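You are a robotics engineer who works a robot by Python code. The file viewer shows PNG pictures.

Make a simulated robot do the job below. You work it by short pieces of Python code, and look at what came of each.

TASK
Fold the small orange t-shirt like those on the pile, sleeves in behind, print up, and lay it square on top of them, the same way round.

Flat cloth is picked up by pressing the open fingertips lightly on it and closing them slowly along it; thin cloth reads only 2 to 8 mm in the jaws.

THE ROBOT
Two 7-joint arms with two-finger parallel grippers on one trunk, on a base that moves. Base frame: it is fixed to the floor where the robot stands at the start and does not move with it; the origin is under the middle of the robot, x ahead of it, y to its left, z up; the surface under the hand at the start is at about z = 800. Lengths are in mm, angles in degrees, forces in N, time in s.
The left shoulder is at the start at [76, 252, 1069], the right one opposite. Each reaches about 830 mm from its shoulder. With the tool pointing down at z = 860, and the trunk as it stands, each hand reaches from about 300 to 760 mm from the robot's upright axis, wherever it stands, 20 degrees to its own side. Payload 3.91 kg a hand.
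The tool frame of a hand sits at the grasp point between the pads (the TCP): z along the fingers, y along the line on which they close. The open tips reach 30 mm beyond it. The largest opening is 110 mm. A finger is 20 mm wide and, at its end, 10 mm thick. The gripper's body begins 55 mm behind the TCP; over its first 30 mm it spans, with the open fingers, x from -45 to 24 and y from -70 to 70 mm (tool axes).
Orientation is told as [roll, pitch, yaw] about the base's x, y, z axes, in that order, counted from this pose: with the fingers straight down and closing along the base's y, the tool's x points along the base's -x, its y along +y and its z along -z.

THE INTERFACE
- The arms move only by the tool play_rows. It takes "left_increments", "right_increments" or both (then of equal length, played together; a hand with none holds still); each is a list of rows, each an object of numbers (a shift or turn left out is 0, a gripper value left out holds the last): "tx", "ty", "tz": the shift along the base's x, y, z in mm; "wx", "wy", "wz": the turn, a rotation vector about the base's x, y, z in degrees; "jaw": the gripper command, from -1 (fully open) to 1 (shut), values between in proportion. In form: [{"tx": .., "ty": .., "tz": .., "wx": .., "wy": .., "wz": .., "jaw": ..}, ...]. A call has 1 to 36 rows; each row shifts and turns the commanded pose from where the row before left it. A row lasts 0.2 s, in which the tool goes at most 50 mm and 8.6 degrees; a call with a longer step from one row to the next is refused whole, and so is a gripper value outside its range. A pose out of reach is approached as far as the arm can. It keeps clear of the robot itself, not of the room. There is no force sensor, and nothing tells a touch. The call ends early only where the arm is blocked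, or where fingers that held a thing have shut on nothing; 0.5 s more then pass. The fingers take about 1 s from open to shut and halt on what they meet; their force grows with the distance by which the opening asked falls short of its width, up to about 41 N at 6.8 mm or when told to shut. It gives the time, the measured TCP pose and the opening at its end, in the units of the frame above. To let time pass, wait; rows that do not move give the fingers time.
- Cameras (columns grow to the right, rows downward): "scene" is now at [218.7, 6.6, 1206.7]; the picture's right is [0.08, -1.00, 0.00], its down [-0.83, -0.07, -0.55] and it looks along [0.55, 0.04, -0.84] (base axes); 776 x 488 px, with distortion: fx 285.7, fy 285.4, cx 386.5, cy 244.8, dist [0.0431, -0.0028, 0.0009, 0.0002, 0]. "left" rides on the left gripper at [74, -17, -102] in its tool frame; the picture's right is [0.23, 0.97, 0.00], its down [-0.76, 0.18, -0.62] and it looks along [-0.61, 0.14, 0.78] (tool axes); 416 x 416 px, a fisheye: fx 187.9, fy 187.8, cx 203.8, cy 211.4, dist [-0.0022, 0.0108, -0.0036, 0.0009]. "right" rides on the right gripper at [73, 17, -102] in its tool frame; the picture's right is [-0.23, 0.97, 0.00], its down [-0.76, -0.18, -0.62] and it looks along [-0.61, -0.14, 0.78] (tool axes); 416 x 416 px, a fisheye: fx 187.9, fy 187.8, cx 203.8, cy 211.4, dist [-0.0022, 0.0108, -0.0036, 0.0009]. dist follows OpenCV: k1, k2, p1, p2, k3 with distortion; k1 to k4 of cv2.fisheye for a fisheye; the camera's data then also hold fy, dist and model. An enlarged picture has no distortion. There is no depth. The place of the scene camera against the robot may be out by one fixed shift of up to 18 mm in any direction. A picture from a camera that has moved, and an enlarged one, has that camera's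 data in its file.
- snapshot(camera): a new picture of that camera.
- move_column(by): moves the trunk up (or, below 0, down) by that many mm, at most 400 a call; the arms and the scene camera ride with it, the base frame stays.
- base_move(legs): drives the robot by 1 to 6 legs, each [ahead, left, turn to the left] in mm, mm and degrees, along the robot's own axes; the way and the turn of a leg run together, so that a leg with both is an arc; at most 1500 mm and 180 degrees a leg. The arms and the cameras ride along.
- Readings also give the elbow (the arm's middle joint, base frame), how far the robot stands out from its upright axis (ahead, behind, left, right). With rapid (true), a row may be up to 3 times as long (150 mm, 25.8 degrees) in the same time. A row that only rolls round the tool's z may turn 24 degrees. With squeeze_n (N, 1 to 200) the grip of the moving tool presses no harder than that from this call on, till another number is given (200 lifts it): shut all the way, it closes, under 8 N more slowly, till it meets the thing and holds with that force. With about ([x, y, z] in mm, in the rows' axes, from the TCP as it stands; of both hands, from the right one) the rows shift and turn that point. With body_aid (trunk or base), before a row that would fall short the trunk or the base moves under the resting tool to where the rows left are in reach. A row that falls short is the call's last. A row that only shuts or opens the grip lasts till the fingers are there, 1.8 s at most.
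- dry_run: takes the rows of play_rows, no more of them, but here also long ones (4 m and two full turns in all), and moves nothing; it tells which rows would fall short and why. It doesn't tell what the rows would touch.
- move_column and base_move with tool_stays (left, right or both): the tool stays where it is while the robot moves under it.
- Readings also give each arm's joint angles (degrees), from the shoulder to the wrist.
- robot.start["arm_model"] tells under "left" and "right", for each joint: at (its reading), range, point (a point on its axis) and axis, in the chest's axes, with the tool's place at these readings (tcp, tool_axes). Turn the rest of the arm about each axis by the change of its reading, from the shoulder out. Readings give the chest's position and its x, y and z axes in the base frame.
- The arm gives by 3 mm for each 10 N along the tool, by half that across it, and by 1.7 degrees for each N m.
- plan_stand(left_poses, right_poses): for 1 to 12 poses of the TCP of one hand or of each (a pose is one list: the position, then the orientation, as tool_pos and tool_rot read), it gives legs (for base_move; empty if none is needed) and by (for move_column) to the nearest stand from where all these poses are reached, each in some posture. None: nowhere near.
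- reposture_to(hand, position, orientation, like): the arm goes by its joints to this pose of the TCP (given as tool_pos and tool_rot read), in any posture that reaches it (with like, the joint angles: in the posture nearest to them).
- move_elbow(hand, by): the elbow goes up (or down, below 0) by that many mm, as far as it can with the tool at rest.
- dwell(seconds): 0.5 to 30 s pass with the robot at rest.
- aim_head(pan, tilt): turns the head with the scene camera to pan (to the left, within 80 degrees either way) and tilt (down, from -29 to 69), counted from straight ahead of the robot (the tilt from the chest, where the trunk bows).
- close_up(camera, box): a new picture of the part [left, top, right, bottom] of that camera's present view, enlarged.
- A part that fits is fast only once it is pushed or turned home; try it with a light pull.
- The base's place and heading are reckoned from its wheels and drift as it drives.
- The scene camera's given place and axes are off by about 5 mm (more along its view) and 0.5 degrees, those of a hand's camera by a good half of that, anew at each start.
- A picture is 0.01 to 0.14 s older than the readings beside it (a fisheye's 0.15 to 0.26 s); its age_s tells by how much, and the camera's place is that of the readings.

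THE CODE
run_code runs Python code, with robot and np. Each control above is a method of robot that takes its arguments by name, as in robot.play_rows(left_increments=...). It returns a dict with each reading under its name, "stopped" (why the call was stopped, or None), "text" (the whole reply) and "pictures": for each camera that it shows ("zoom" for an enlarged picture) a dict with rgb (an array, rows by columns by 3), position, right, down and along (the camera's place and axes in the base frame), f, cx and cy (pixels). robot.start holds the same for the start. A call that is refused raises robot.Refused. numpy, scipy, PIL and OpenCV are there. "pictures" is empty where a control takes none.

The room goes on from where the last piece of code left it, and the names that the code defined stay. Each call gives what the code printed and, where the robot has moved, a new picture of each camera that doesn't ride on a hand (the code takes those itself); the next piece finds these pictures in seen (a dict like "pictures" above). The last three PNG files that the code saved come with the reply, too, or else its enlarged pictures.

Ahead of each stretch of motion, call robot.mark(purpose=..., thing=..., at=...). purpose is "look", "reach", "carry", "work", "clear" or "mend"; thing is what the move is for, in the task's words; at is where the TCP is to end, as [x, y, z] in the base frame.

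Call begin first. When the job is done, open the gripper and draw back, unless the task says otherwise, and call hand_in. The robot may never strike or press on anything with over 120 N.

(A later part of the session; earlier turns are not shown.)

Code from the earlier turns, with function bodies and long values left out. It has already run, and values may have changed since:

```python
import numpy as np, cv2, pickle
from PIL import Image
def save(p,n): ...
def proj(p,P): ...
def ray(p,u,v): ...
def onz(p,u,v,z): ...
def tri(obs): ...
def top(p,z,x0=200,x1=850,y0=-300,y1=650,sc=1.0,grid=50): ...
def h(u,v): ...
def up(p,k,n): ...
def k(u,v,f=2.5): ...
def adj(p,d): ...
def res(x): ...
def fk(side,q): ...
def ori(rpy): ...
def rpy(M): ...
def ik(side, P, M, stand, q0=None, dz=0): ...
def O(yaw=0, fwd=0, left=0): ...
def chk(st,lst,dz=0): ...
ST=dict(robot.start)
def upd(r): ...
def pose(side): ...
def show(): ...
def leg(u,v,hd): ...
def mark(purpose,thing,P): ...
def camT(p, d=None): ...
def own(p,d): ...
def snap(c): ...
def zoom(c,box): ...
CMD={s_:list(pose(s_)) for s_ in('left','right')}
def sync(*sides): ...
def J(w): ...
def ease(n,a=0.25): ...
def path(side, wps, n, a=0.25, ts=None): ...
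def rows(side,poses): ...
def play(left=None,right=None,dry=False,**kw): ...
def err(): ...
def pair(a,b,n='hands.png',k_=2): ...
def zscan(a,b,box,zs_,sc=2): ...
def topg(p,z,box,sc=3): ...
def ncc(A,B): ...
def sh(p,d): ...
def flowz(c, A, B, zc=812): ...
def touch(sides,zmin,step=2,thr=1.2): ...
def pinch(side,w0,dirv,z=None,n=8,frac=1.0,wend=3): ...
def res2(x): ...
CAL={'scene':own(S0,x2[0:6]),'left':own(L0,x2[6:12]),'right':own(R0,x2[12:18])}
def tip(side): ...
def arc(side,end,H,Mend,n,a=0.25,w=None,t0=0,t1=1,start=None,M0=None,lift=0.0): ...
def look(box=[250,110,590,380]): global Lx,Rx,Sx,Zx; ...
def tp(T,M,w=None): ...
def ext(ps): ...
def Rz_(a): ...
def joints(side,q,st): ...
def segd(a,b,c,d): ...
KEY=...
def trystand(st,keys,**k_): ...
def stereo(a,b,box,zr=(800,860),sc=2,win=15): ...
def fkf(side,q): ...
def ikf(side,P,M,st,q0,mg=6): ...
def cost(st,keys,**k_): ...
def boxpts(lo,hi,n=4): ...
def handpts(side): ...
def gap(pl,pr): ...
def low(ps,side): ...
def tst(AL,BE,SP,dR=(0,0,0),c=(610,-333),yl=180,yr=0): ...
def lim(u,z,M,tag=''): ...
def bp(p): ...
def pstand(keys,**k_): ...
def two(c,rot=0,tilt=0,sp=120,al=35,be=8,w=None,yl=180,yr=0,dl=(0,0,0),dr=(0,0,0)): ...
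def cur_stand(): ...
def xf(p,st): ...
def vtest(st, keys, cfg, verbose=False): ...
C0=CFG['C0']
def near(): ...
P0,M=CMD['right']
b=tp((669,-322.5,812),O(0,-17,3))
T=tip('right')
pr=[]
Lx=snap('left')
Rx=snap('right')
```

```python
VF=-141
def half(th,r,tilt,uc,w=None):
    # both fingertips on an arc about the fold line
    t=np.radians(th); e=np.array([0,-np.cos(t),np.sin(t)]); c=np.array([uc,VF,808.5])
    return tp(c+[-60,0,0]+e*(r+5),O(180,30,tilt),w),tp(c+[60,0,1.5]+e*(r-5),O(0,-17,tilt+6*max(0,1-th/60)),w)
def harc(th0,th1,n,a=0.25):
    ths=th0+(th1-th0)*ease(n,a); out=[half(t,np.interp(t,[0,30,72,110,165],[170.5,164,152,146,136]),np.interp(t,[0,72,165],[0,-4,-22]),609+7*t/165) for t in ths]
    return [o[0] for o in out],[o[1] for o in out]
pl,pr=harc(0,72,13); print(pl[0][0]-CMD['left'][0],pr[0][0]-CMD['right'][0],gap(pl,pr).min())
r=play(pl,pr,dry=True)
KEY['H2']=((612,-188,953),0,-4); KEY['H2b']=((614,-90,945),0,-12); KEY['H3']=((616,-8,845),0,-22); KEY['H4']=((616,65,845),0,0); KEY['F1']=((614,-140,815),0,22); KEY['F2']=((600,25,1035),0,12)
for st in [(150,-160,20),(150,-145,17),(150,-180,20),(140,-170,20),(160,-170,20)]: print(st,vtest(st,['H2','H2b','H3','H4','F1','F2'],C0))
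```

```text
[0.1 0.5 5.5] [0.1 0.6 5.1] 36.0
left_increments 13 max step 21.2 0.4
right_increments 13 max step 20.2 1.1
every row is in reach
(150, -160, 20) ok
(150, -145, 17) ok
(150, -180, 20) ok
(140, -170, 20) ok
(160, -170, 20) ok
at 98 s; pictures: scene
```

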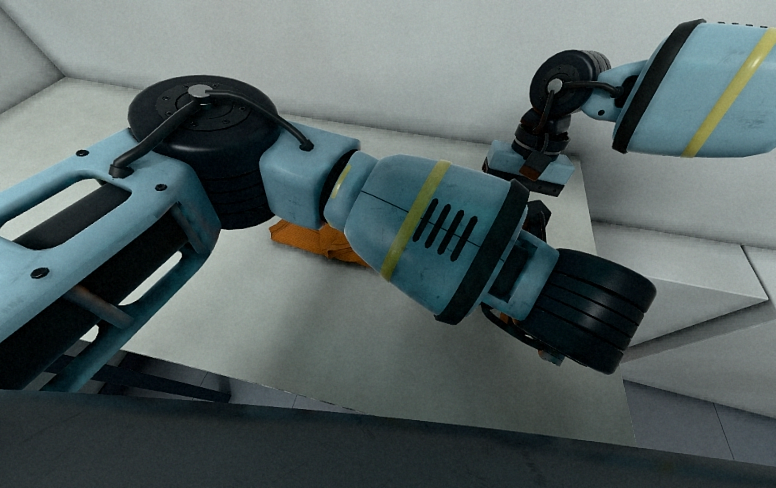

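```python
mark('work','fold the hem half of the t-shirt up to the collar',pl[-1][0])
play(pl,pr); err()
Lx=snap('left');Rx=snap('right'); pair(Lx,Rx,'a.png')
if ST['left_grip_width']>4.5 and ST['right_grip_width']>4.5:
    keep={s_:[CMD[s_][0].copy(),CMD[s_][1].copy()] for s_ in CMD}
    r=upd(robot.base_move(legs=[leg(150,-170,20)],tool_stays='both')); print(r['stopped']); err(); show(); sync()
    look([200,110,620,420])
```

```text
left meas-cmd [ 1.2 -0.2  0.2] [ 0.4  0.1 -0.1] w 6.7
right meas-cmd [0.6 0.7 0.2] [-0.   0.2 -0.1] w 7.0
None
left meas-cmd [ 0.2  0.3 -0.3] [-0.1 -0.1 -0.1] w 6.7
right meas-cmd [-0.2  0.8  0.8] [-0.  -0.1  0.2] w 7.0
left [ 537.2 -187.4  983.4] z [0.5, -0.06, -0.86] rpyT [   4.7   30.  -177.8] w 6.7 [130.8, -7.4, -82.1, 110.5, -109.6, 93.7, 98.2]
right [ 680.6 -183.6  979.2] z [-0.29, -0.07, -0.95] rpyT [-4.2 16.9 -1. ] w 7.0 [143.4, 36.2, -105.7, 91.7, -57.8, 95.9, -106.7]
base T [ 148.  -171.4] 19.8 t 103.7 stopped None chest [246.2, -61.9, 1080.5]
at 104 s; pictures: scene, hands.png, z.png, t1.png
```

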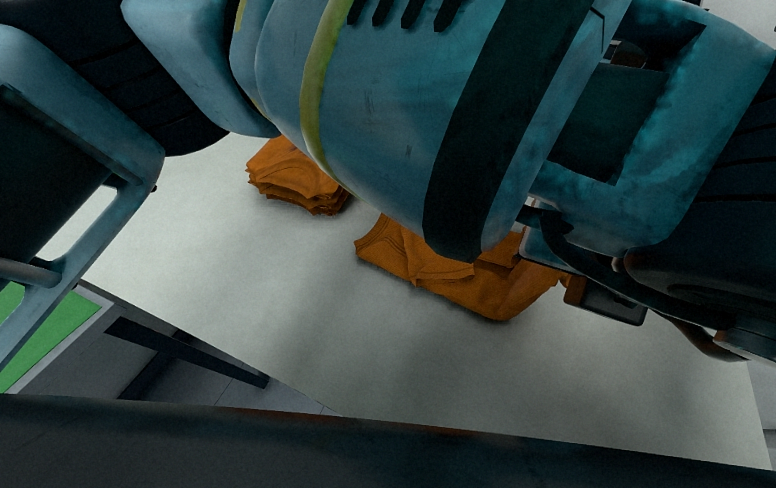

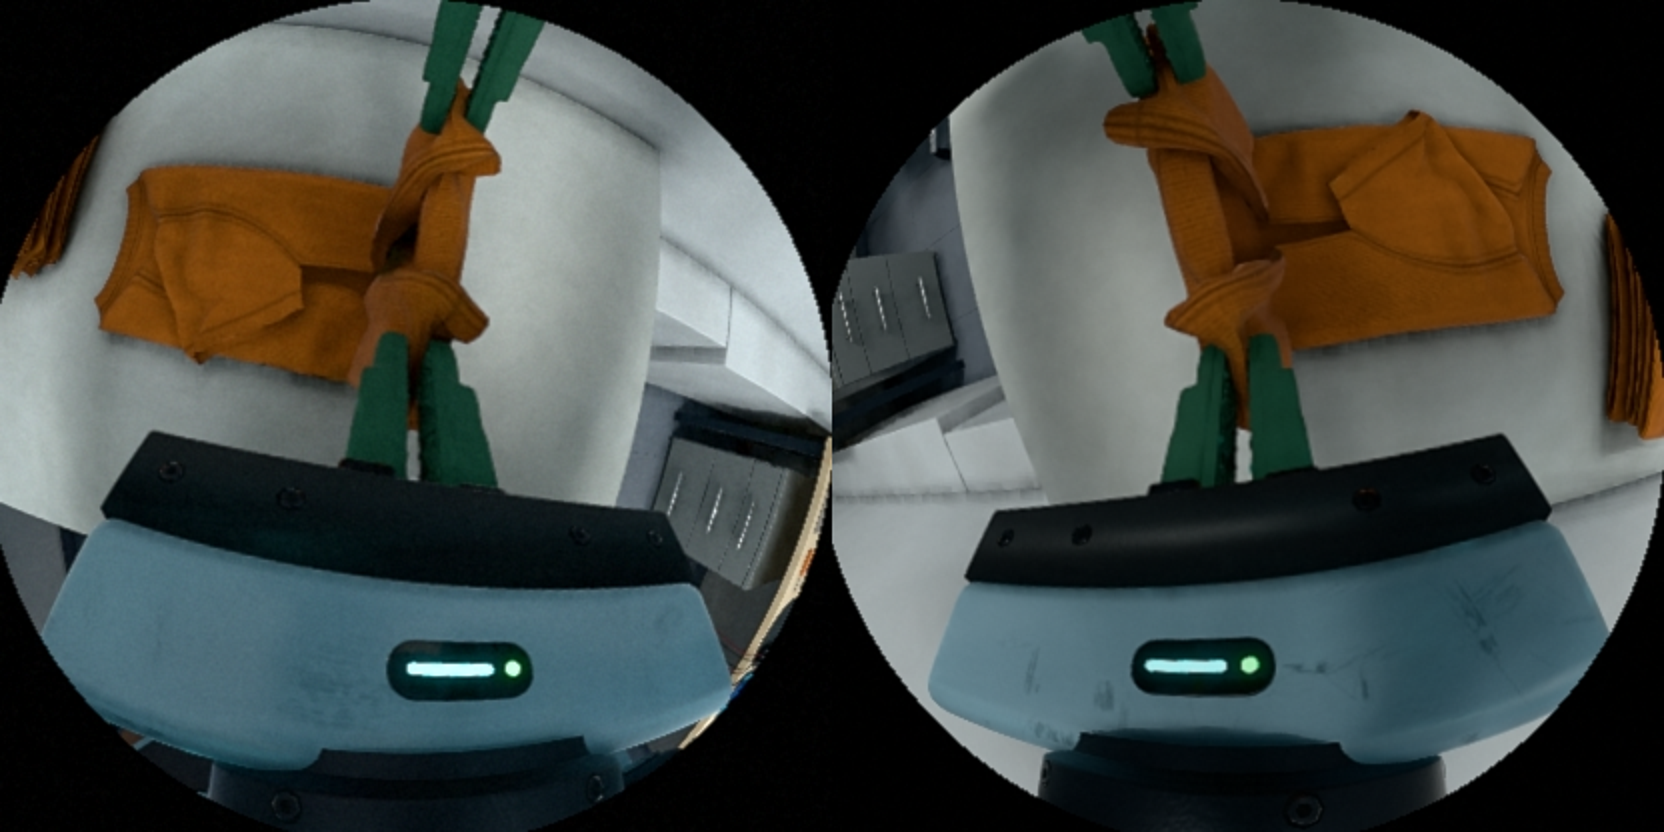

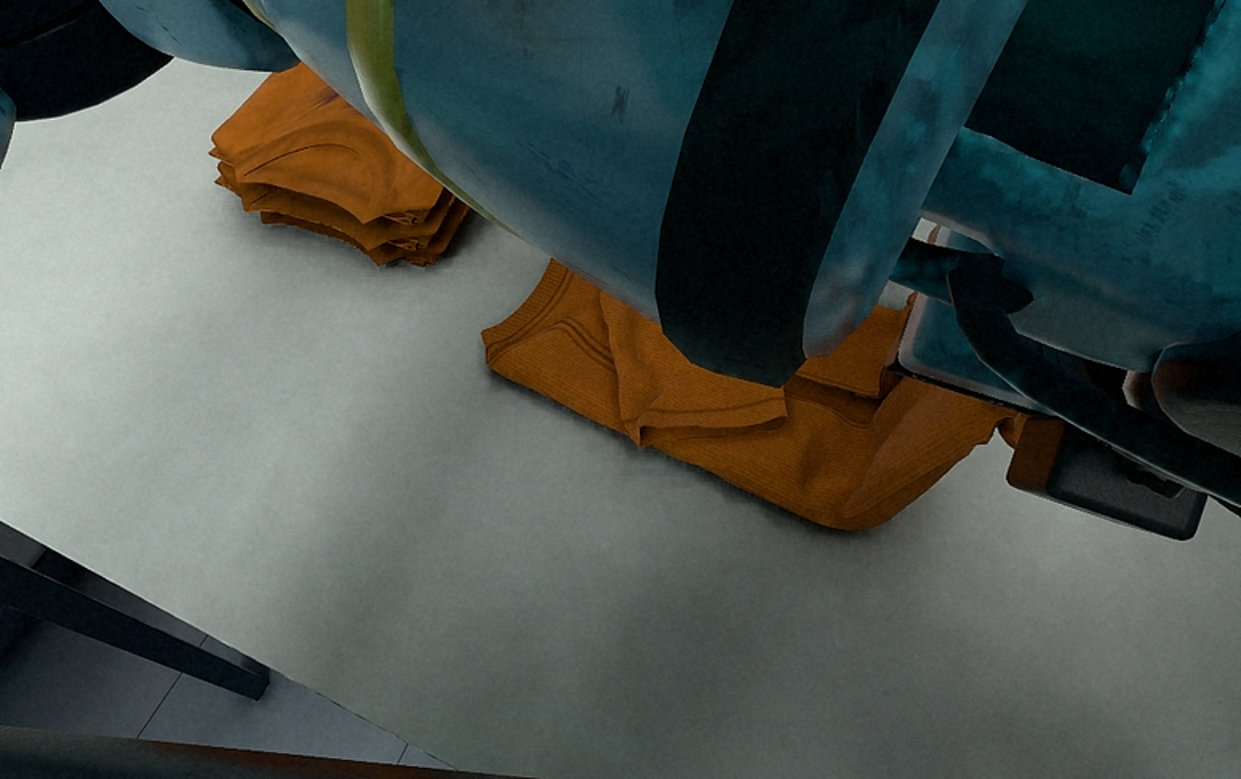

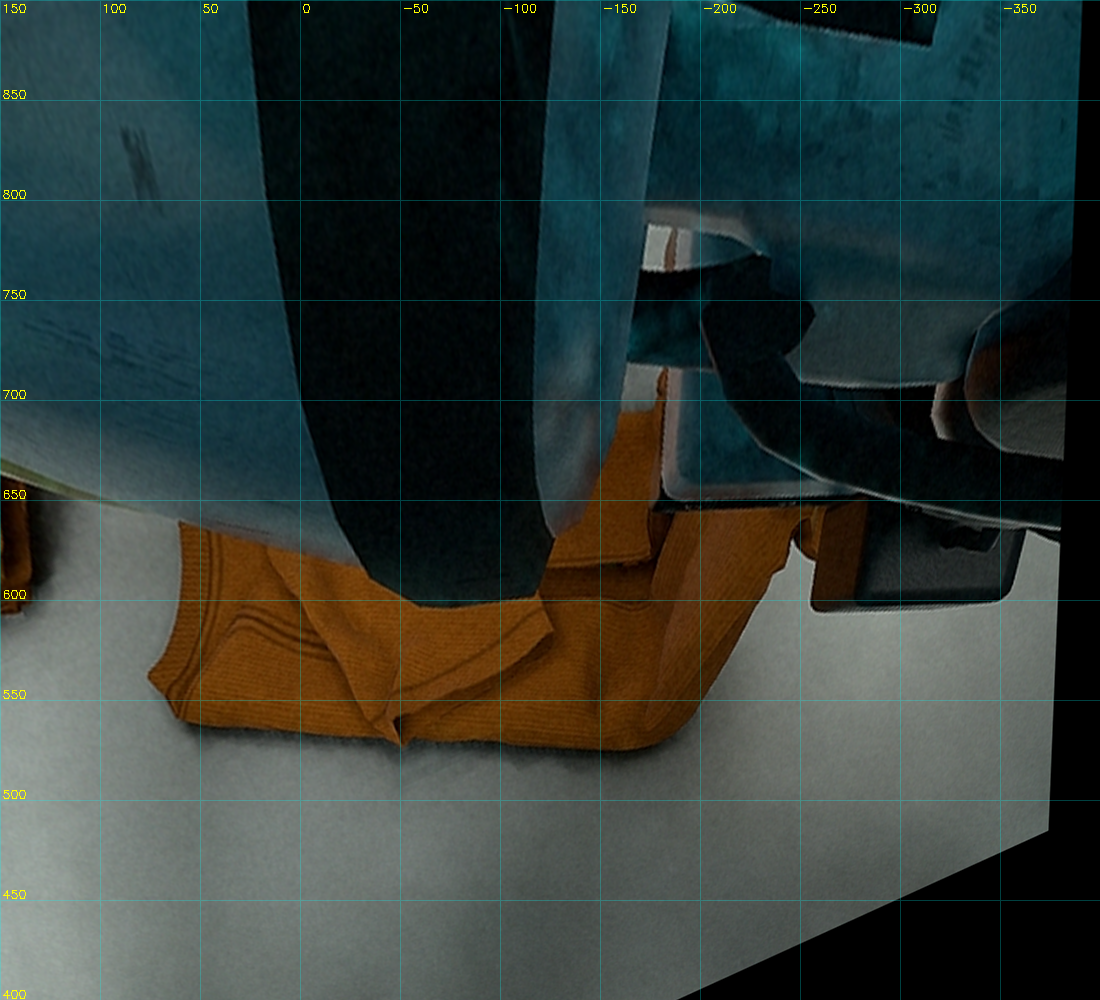

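```python
def tops(z=815,box=(490,740,-220,160),n='t2.png',sc=2):
    Image.fromarray(np.hstack([top(camT(Lx,CAL['left']),z,*box,sc=sc,grid=20),top(camT(Rx,CAL['right']),z,*box,sc=sc,grid=20)])).save(n)
tops(812,n='t3.png')
def harc(th0,th1,n,a=0.25):
    ths=th0+(th1-th0)*ease(n,a); out=[half(t,np.interp(t,[0,30,72,110,160],[170.5,164,152,144,131]),np.interp(t,[0,72,160],[0,-4,-24]),609+6*t/160) for t in ths]
    return [o[0] for o in out],[o[1] for o in out]
pl,pr=harc(72,155,15); r=play(pl,pr,dry=True); print(gap(pl,pr).min(),low(pl,'left'),low(pr,'right'))
if 'every row' in r['text']:
    mark('work','fold the hem half of the t-shirt up to the collar',pl[-1][0])
    play(pl+[pl[-1]],pr+[pr[-1]]); err(); print(tip('left'),tip('right'))
    Lx=snap('left');Rx=snap('right'); pair(Lx,Rx); Zx=zoom('scene',[230,120,600,380])
    Image.fromarray(top(camT(Zx,CAL['scene']),815,x0=450,x1=800,y0=-250,y1=200,sc=2.5,grid=20)).save('t1.png')
```

```text
left_increments 15 max step 19.6 1.6
right_increments 15 max step 18.4 1.6
every row is in reach
39.0 886 899
left meas-cmd [-0.1  0.5 -0.6] [0.1 0.2 0. ] w 6.7
right meas-cmd [-0.2  0.8 -0.6] [-0.  -0.2  0.1] w 7.0
[554.8 -16.6 866.5] [674.8 -25.6 863.8]
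at 107 s; pictures: scene, t3.png, hands.png, t1.png
```

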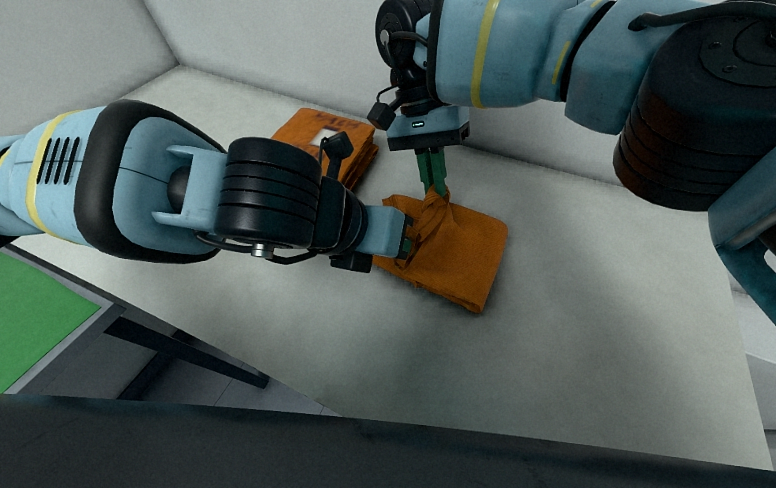

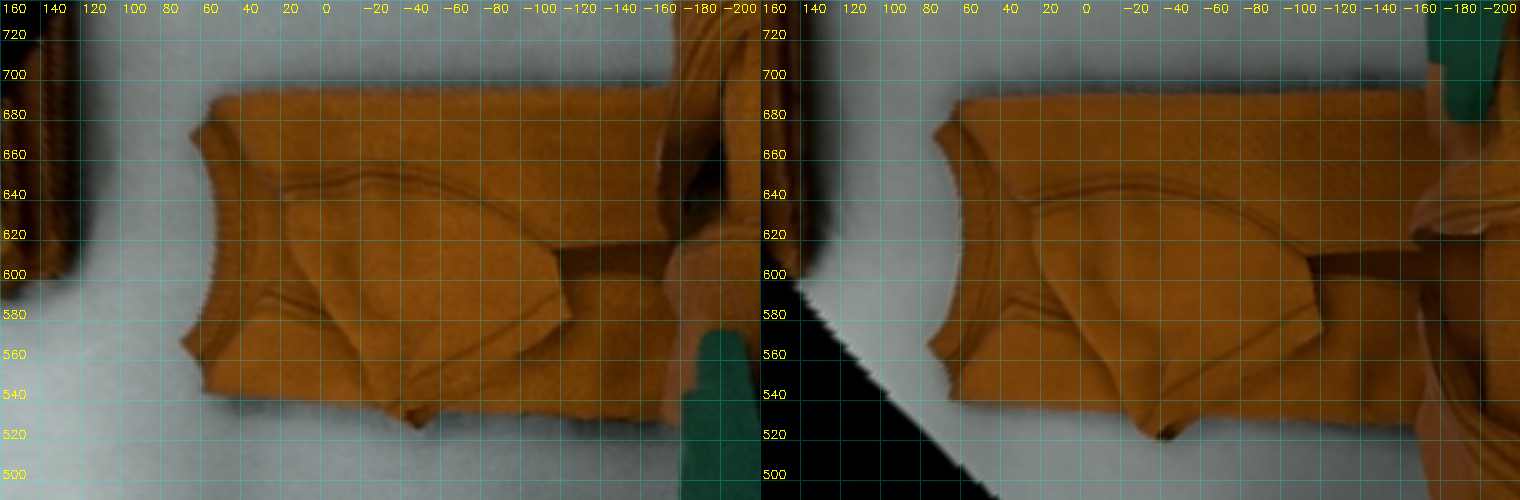

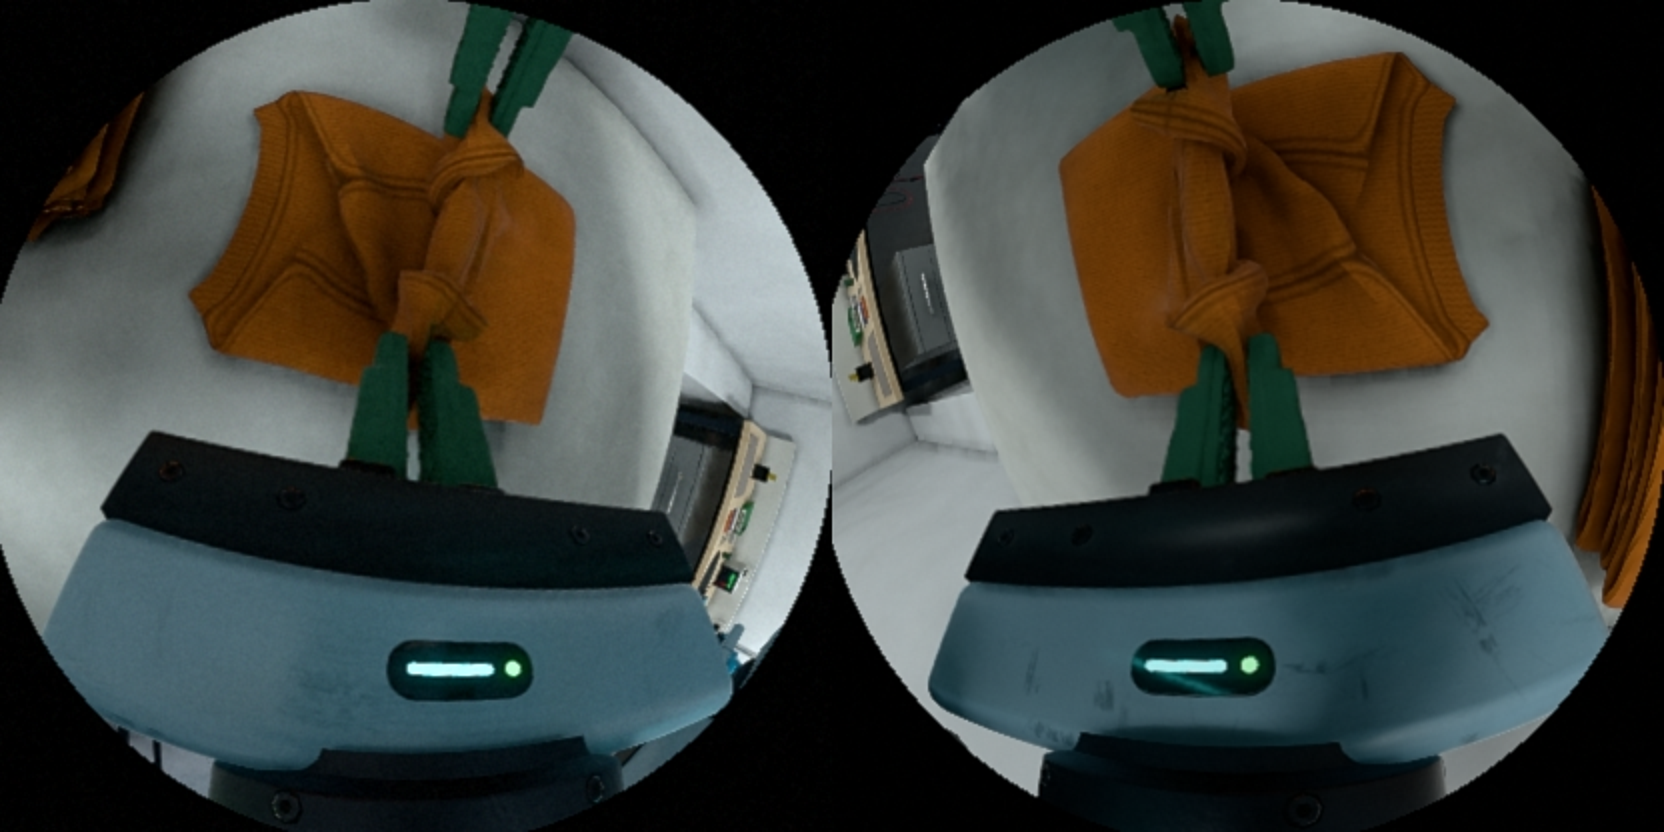

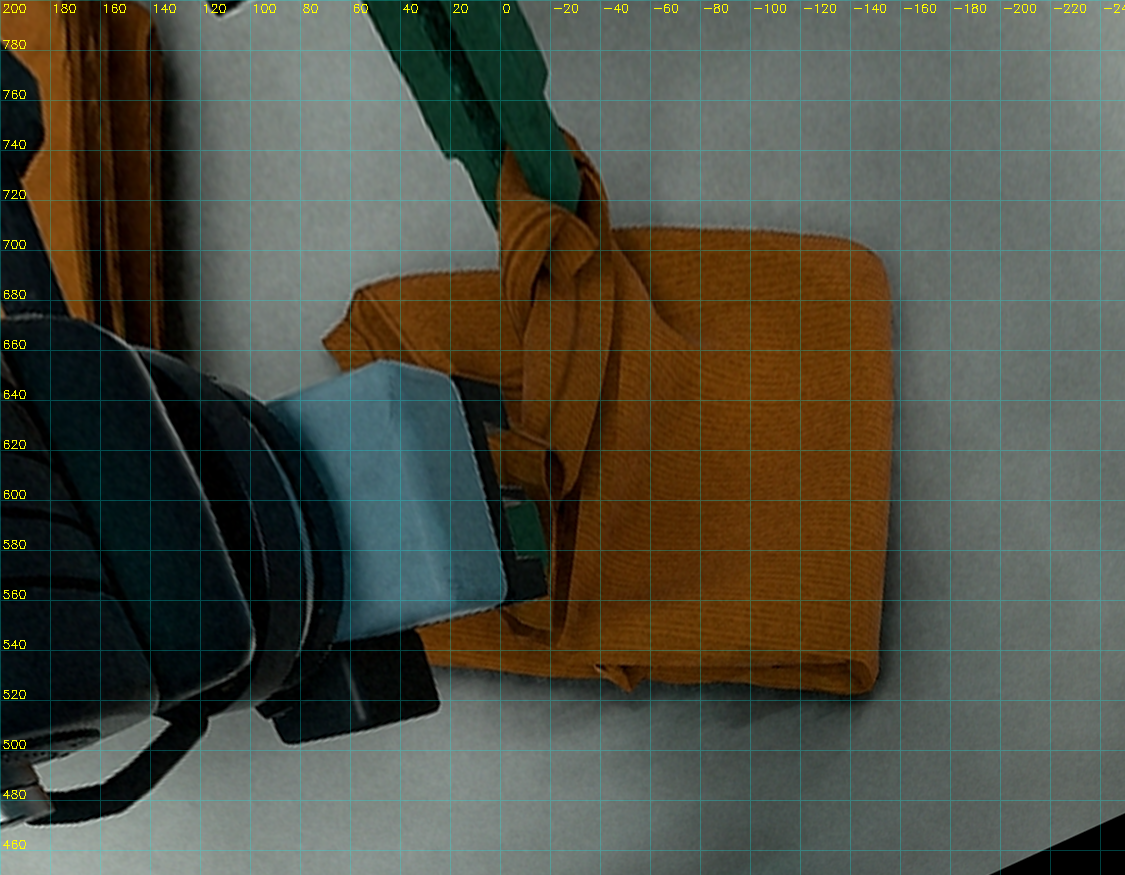

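```python
a=tp((555,8,843),O(180,30,-26)); b=tp((675,0,841),O(0,-17,-26))
pl=path('left',[a],5); pr=path('right',[b],5); r=play(pl,pr,dry=True); print(low(pl,'left'),low(pr,'right'))
def look2(z=815,box=(450,800,-250,200),zb=[230,120,600,380]):
    global Lx,Rx,Zx
    Lx=snap('left');Rx=snap('right'); pair(Lx,Rx); Zx=zoom('scene',zb)
    Image.fromarray(top(camT(Zx,CAL['scene']),z,*box,sc=2.5,grid=20)).save('t1.png')
if 'every row' in r['text']:
    mark('work','fold the hem half of the t-shirt up to the collar',pl[-1][0])
    play(pl+[pl[-1]],pr+[pr[-1]]); err(); look2()
```

```text
left_increments 5 max step 8.9 0.8
right_increments 5 max step 9.0 0.8
right hand would fall short: row 4, 5 (row 4: the arm would meet the robot's body; short by 9.0 mm and 1.0 degrees; no clear posture reaches the last pose from here; it does with the base 100.0 mm ahead and 0.0 to the left; it does with the tool turned by [28.0, 7.0, -8.0] degrees about the base axes; with body_aid the robot looks for a place from which the rows are in reach)
858 872
at 107 s; pictures: scene
```

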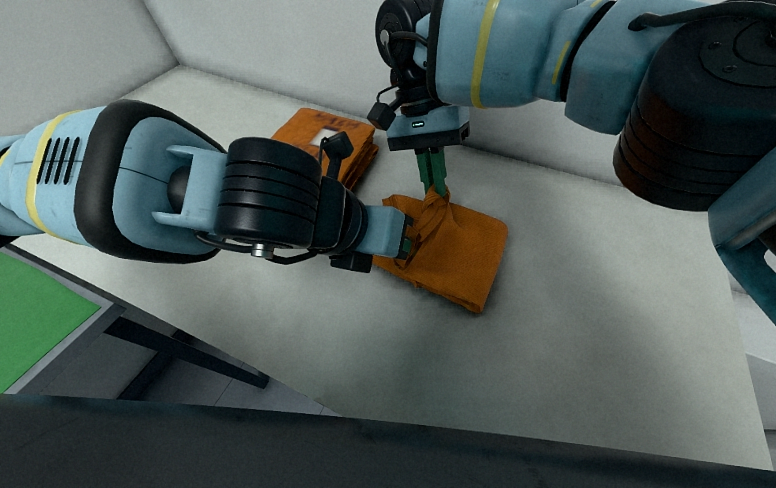

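```python
a=tp((555,8,843),O(180,30,-23)); b=tp((675,0,841),O(0,-17,-19))
pl=path('left',[a],5); pr=path('right',[b],5); r=play(pl,pr,dry=True)
if 'every row' in r['text']:
    mark('work','fold the hem half of the t-shirt up to the collar',pl[-1][0])
    play(pl+[pl[-1]],pr+[pr[-1]]); err(); look2()
```

```text
left_increments 5 max step 8.6 0.0
right_increments 5 max step 8.2 1.0
every row is in reach
left meas-cmd [ 1.2  0.9 -0. ] [0.2 0.2 0. ] w 6.7
right meas-cmd [ 0.   0.8 -0.7] [-0.4  0.1 -0. ] w 7.0
at 110 s; pictures: scene, hands.png, t1.png
```

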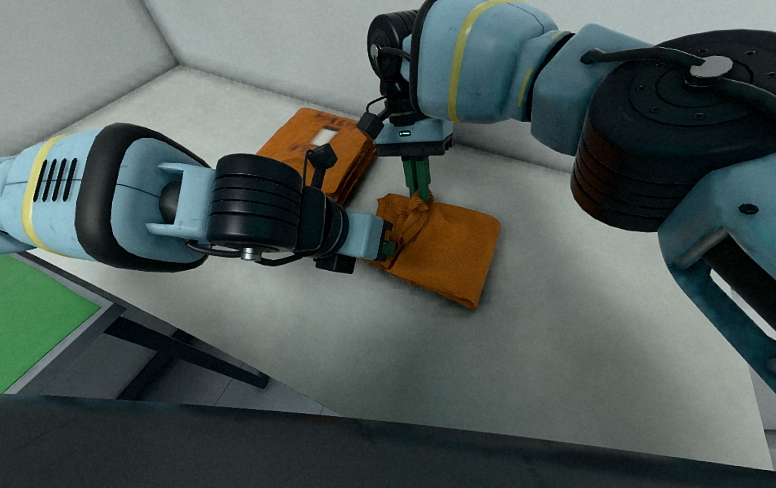

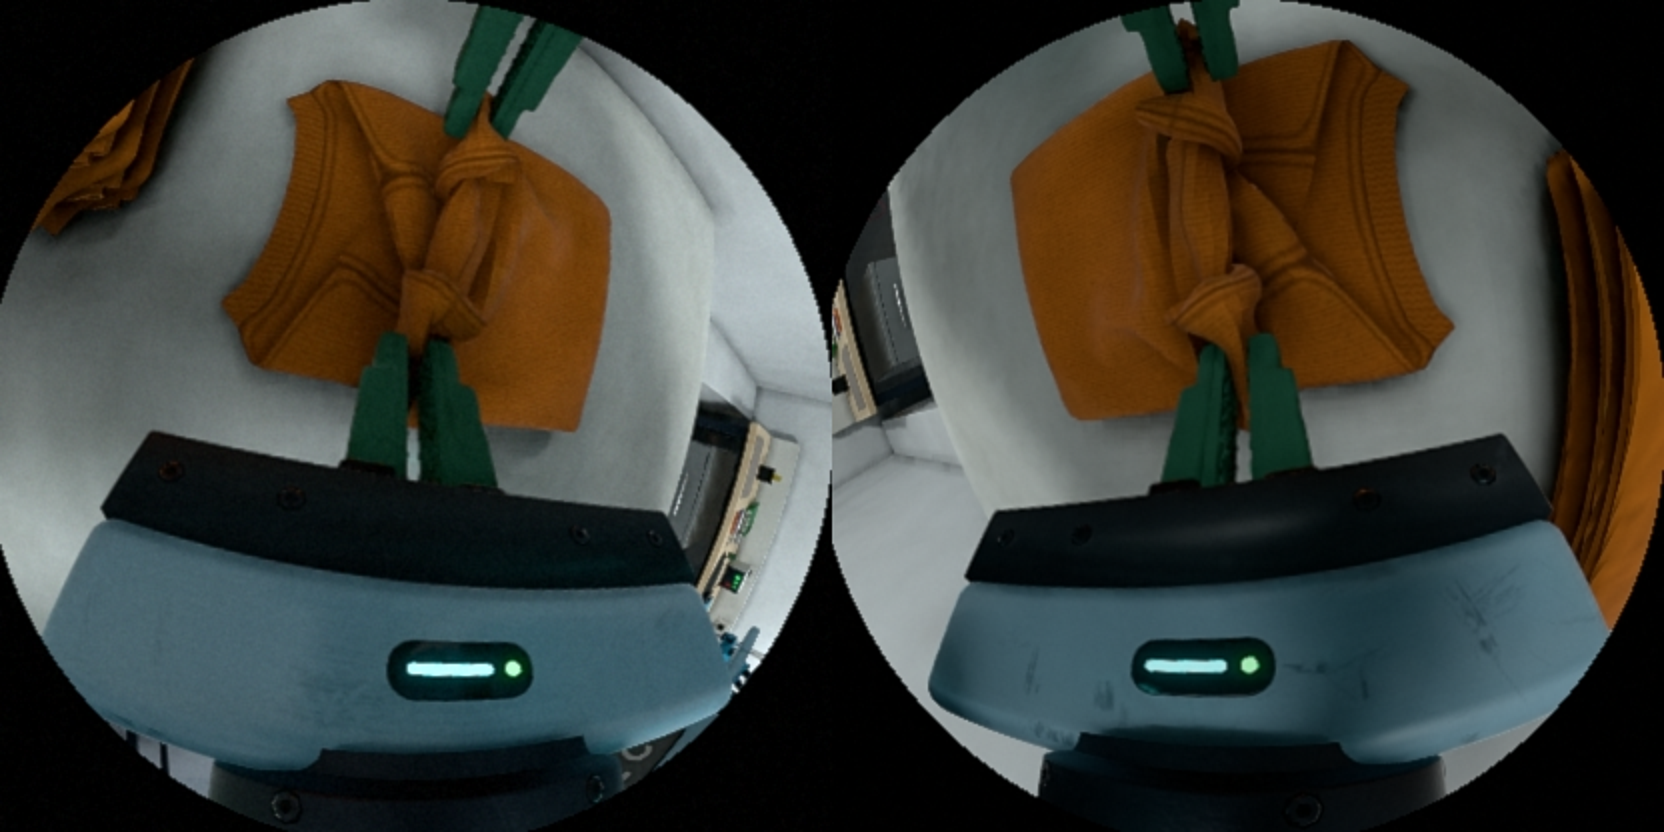

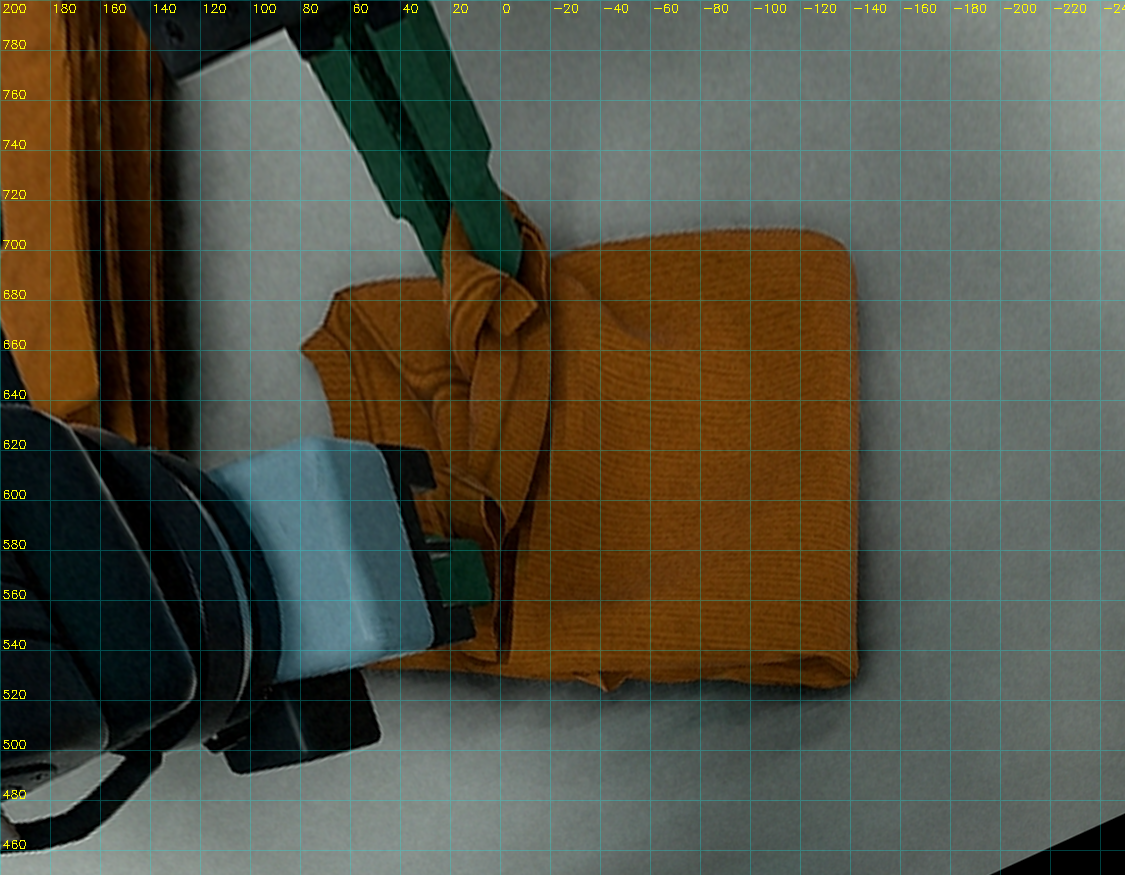

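```python
a=tp((555,20,838),O(180,30,-14),28); b=tp((675,13,836),O(0,-17,-12),28)
pl=path('left',[a],4,a=0); pr=path('right',[b],4,a=0)
mark('clear','hem of the t-shirt',pl[-1][0])
play(pl+[pl[-1]],pr+[pr[-1]]); err(); look2()
```

```text
left meas-cmd [0.3 1.2 0.4] [-0.3 -0.  -0. ] w 27.5
right meas-cmd [ 0.3  0.6 -0.5] [-0.1  0.3 -0. ] w 27.8
at 111 s; pictures: scene, hands.png, t1.png
```

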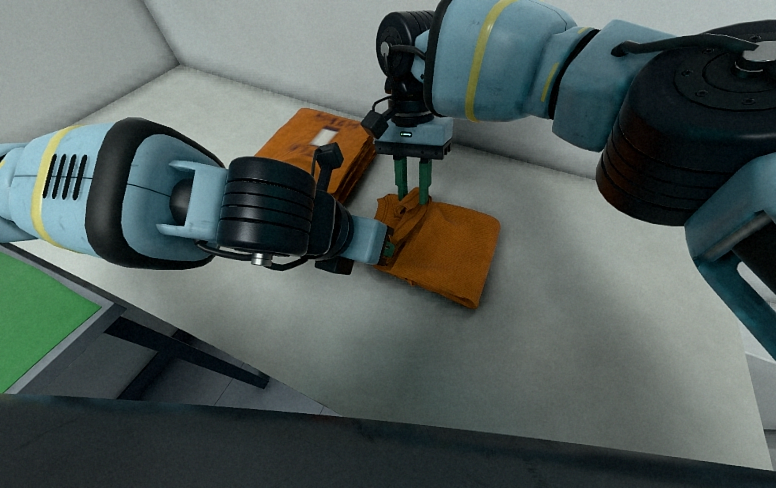

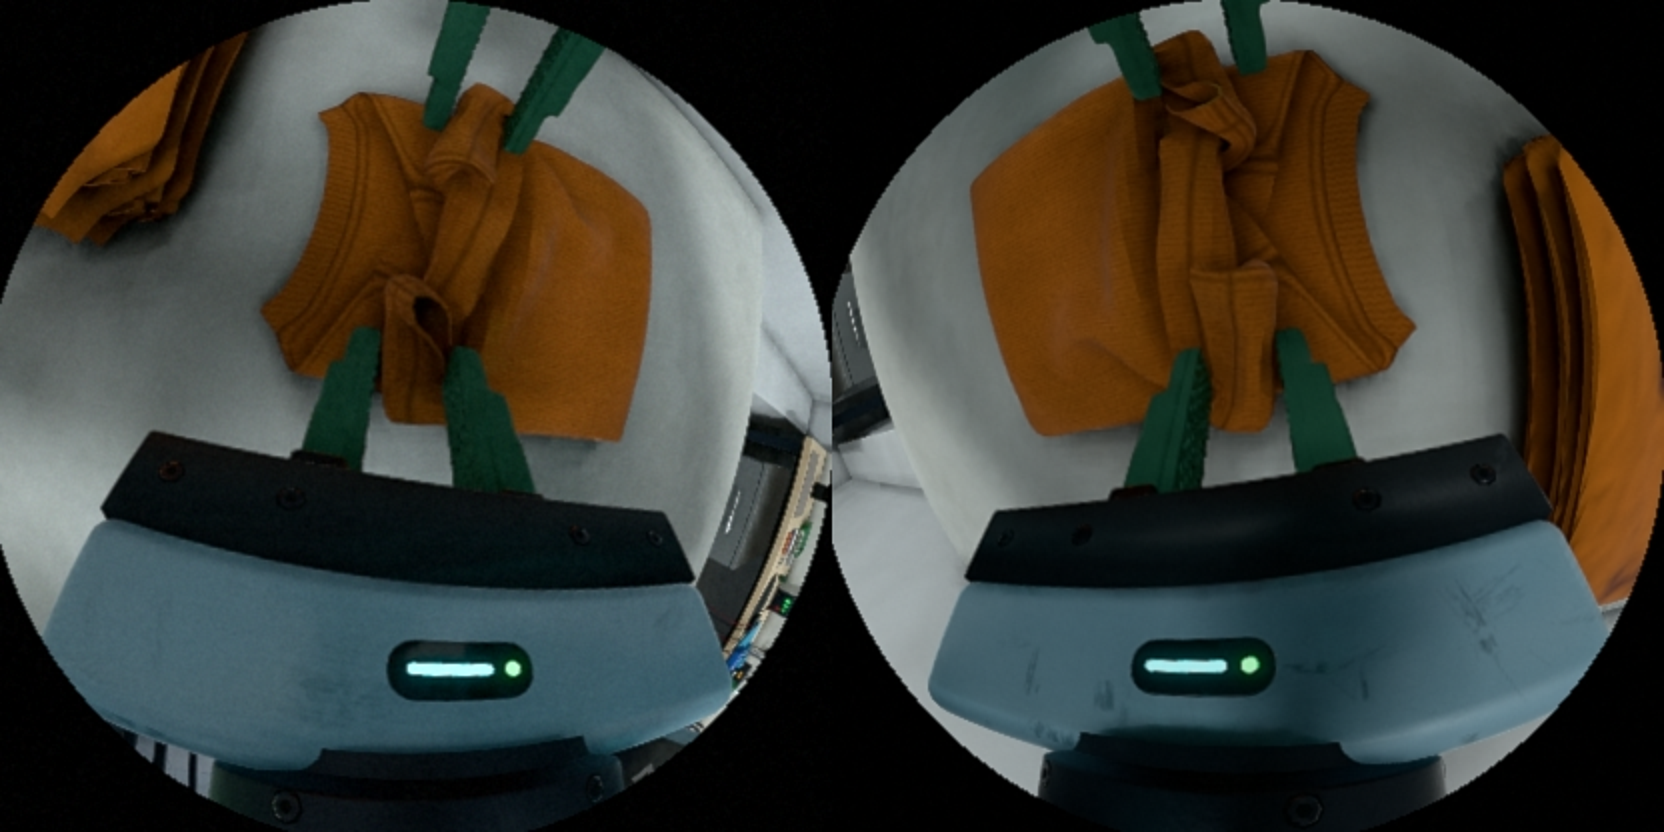

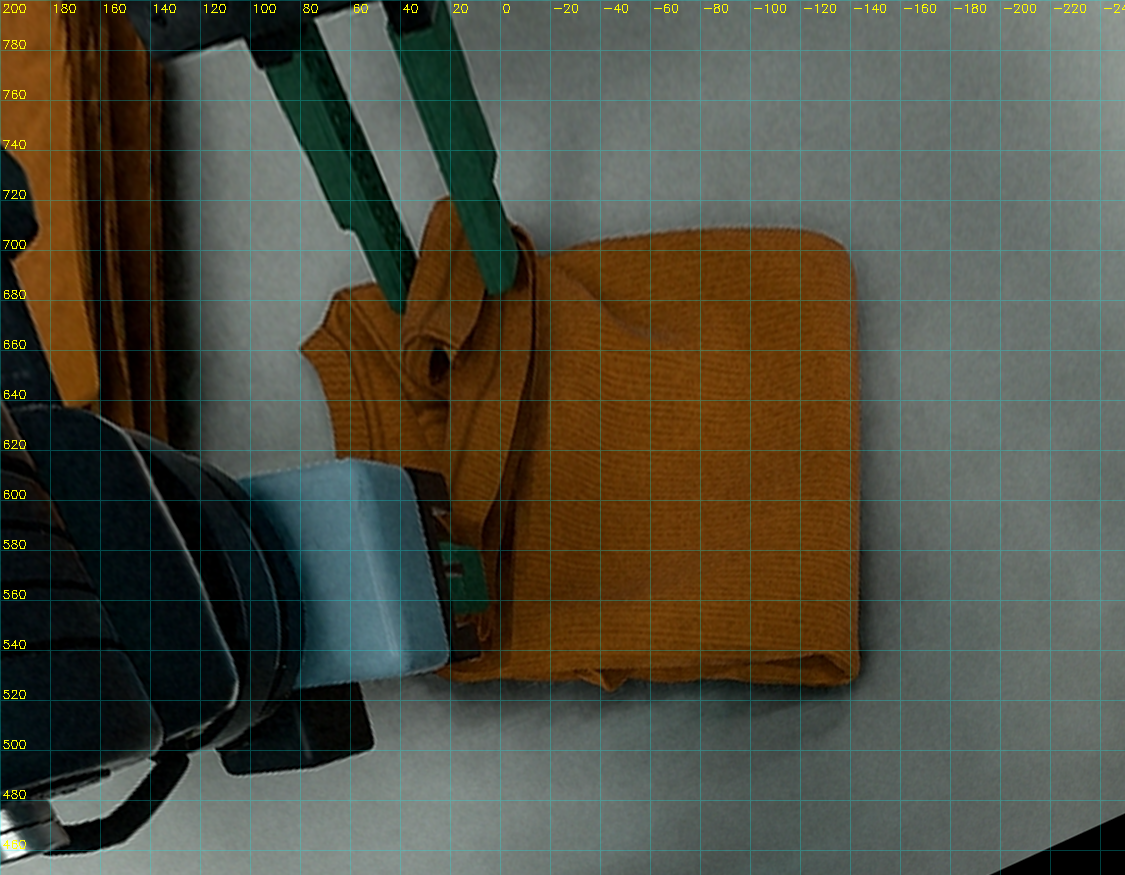

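```python
pl=path('left',[tp((555,40,835),O(180,30,-5)),tp((555,62,833),O(180,30,2))],7,a=0.2); pr=path('right',[tp((674,36,832),O(0,-17,-3)),tp((673,60,830),O(0,-17,3))],7,a=0.2)
r=play(pl,pr,dry=True)
if 'every row' in r['text']:
    mark('clear','hem of the t-shirt',pl[-1][0])
    play(pl+[pl[-1]],pr+[pr[-1]]); err(); look2()
```

```text
left_increments 7 max step 6.0 3.3
right_increments 7 max step 6.8 3.2
every row is in reach
left meas-cmd [0.8 1.2 0.3] [ 0.1 -0.   0.2] w 27.5
right meas-cmd [-0.1  0.5 -0.1] [-0.2 -0.2 -0.2] w 27.8
at 113 s; pictures: scene, hands.png, t1.png
```

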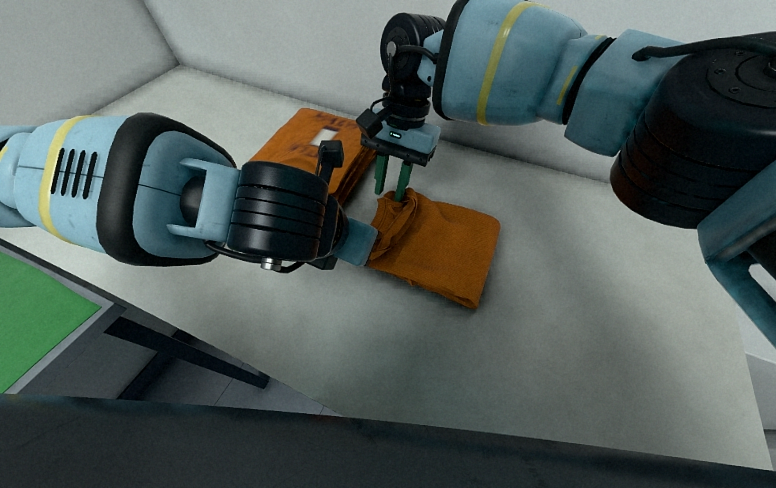

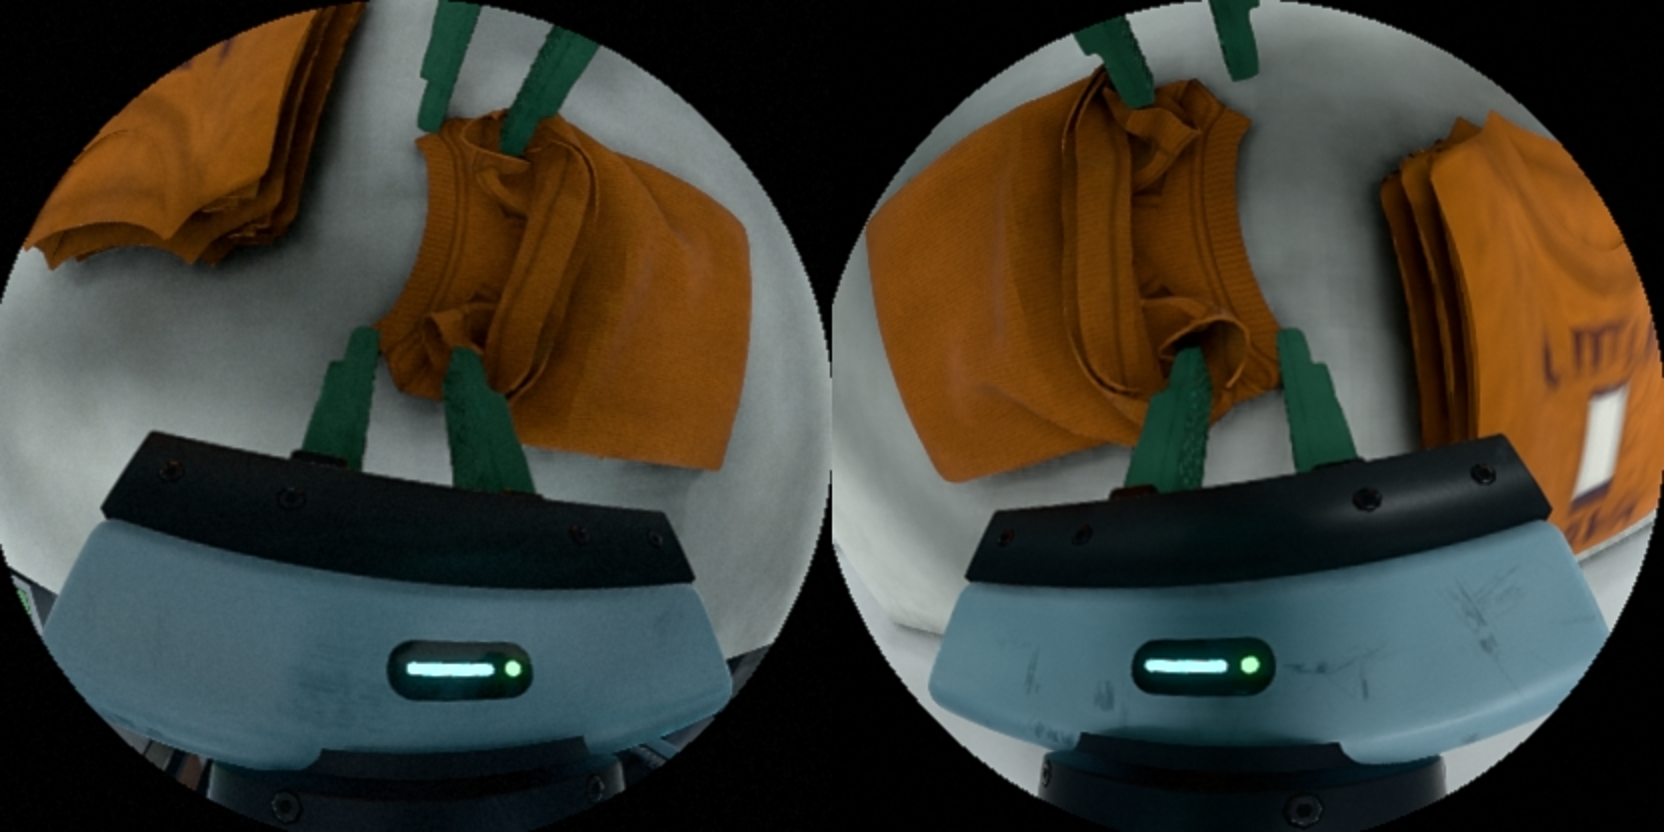

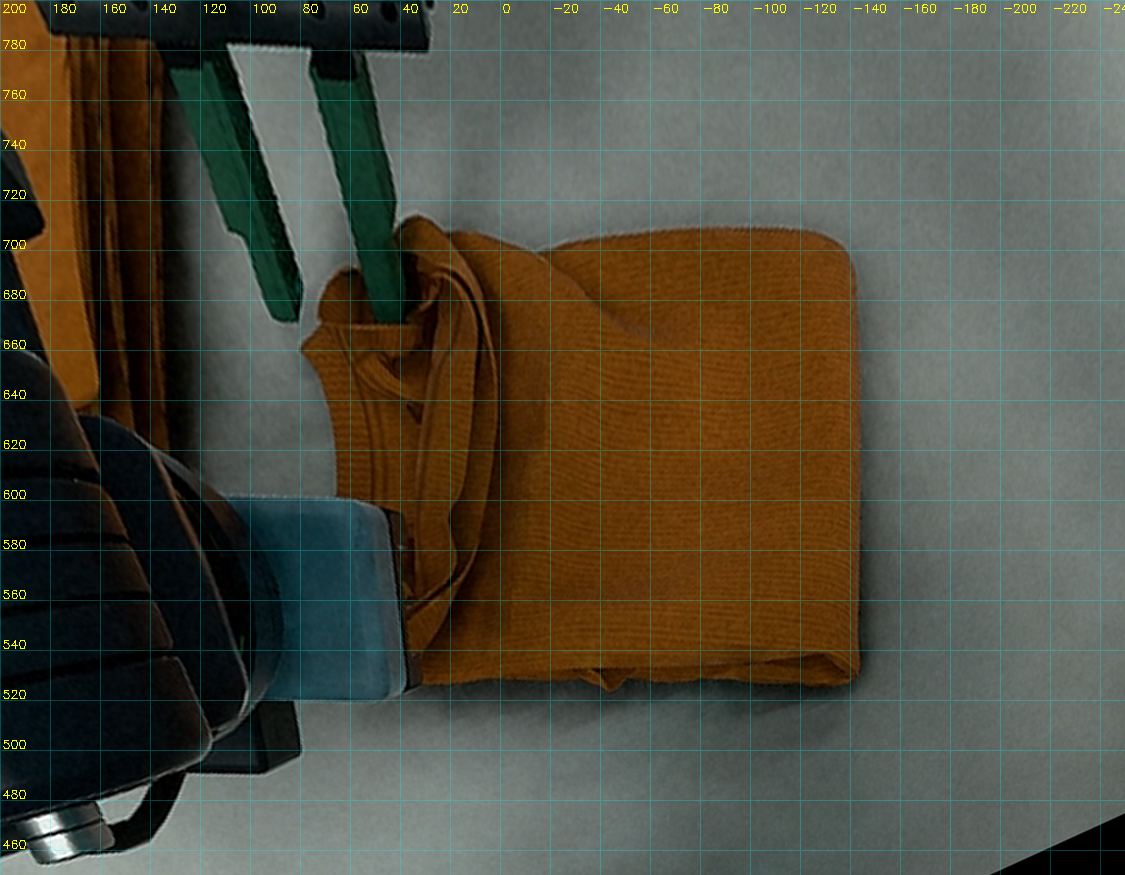

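```python
za=zoom('scene',[350,175,460,290]); zb=zoom('left',[190,40,340,220]); zc=zoom('right',[80,20,230,220])
up(za,1.5,'a.png'); pair(zb,zc,'b.png')
def hmap(a,b,box,zr=(803,865),thr=0.55,step=10):
    Zm,Cm=stereo(a,b,box,zr); np.set_printoptions(linewidth=220,precision=0)
    print('v  ',np.arange(box[3],box[2],-step))
    for i in range(0,Zm.shape[0],2*step): print(box[1]-i//2,np.where(Cm[i,::2*step]>thr,Zm[i,::2*step]-800,-1).astype(int))
    np.set_printoptions(precision=1)
hmap(camT(zb,CAL['left']),camT(zc,CAL['right']),(540,690,-60,80))
hmap(camT(za,CAL['scene']),camT(zc,CAL['right']),(540,690,-60,80))
```

```text
v   [ 80  70  60  50  40  30  20  10   0 -10 -20 -30 -40 -50]
690 [-1 -1 -1 35 34 -1 -1 -1 17 36 -1 -1 -1 -1]
680 [-1 -1 -1 -1 -1 58 -1 -1 -1 -1 -1 -1 -1 -1]
670 [-1 -1 -1 -1 -1 58 -1 -1 -1 -1 46 47 -1 -1]
660 [-1 -1 -1 -1 40 10 -1 -1  3 -1 -1 49 48 -1]
650 [24 29 47 -1 41 -1 -1 13  6  3 -1 -1 49 -1]
640 [31 33 34 -1 27 25 -1 12  3  3  3  3 -1 -1]
630 [39 37 42 -1 -1 -1 -1  8  3  9  4  3 -1 -1]
620 [-1 50 -1 -1 32 -1 -1 64 15 10  9 -1 -1 -1]
610 [-1 -1 -1 -1 -1 -1 -1  8  8  7  9 -1 -1 -1]
600 [-1 -1 -1 -1 -1 -1  3 14  7  3 -1 -1 -1 -1]
590 [-1 -1 -1 -1 18 -1 -1 10  3 -1 -1 -1 -1 -1]
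580 [-1 -1 -1 -1 -1 -1 -1  3  3  3  3 -1 -1 -1]
570 [-1 -1 -1 -1 -1 -1 -1 -1 -1 -1 -1 -1 -1 -1]
560 [64 -1 -1 -1 -1 -1 -1 -1 -1 -1 -1 -1 -1 -1]
550 [64 -1 -1 64 -1 -1 -1 33 -1 -1 -1 -1 -1 -1]
v   [ 80  70  60  50  40  30  20  10   0 -10 -20 -30 -40 -50]
690 [54 53 -1 -1 -1 -1 -1 -1 -1 -1 -1 -1 -1 -1]
680 [51 -1 -1 -1 -1 -1 -1 -1 -1 -1 -1 -1 -1 -1]
670 [25 27 -1 -1 -1 -1 -1 -1 -1 -1 -1 -1 -1 -1]
660 [26 27 -1 -1 -1 -1 -1 19  4 44 -1 -1 -1 -1]
650 [61  6 -1 -1 33 -1 -1 18  3 43 -1 -1 -1 -1]
640 [-1  5  3 -1 18 -1 46 16 41 -1 -1 -1 -1 -1]
630 [-1 -1 -1  3 -1 -1 36 40 27 37 -1 -1 -1 -1]
620 [-1 -1 -1  3 -1 -1 -1 12 25 34 39 -1 -1 -1]
610 [-1 -1 -1 -1 -1 22 -1 35 23 32 -1 -1 -1 -1]
600 [-1 -1 -1 -1 -1 22 34 42 30 -1 -1 -1 -1 -1]
590 [-1 -1 -1 -1 -1 -1 52 34 30 -1 -1 -1 -1 -1]
580 [27 -1 -1 -1 -1 -1 52 59 31 -1 38 -1 -1 -1]
570 [-1 -1 -1 -1 -1 -1 31 31 30 -1 -1 -1 -1 -1]
560 [45 -1 -1 -1 -1 43 -1 -1 31 -1 -1 -1 -1 -1]
550 [34 -1 -1 -1 -1 -1 -1 -1 -1 -1 -1 -1 -1 -1]
at 113 s; pictures: a.png, b.png
```

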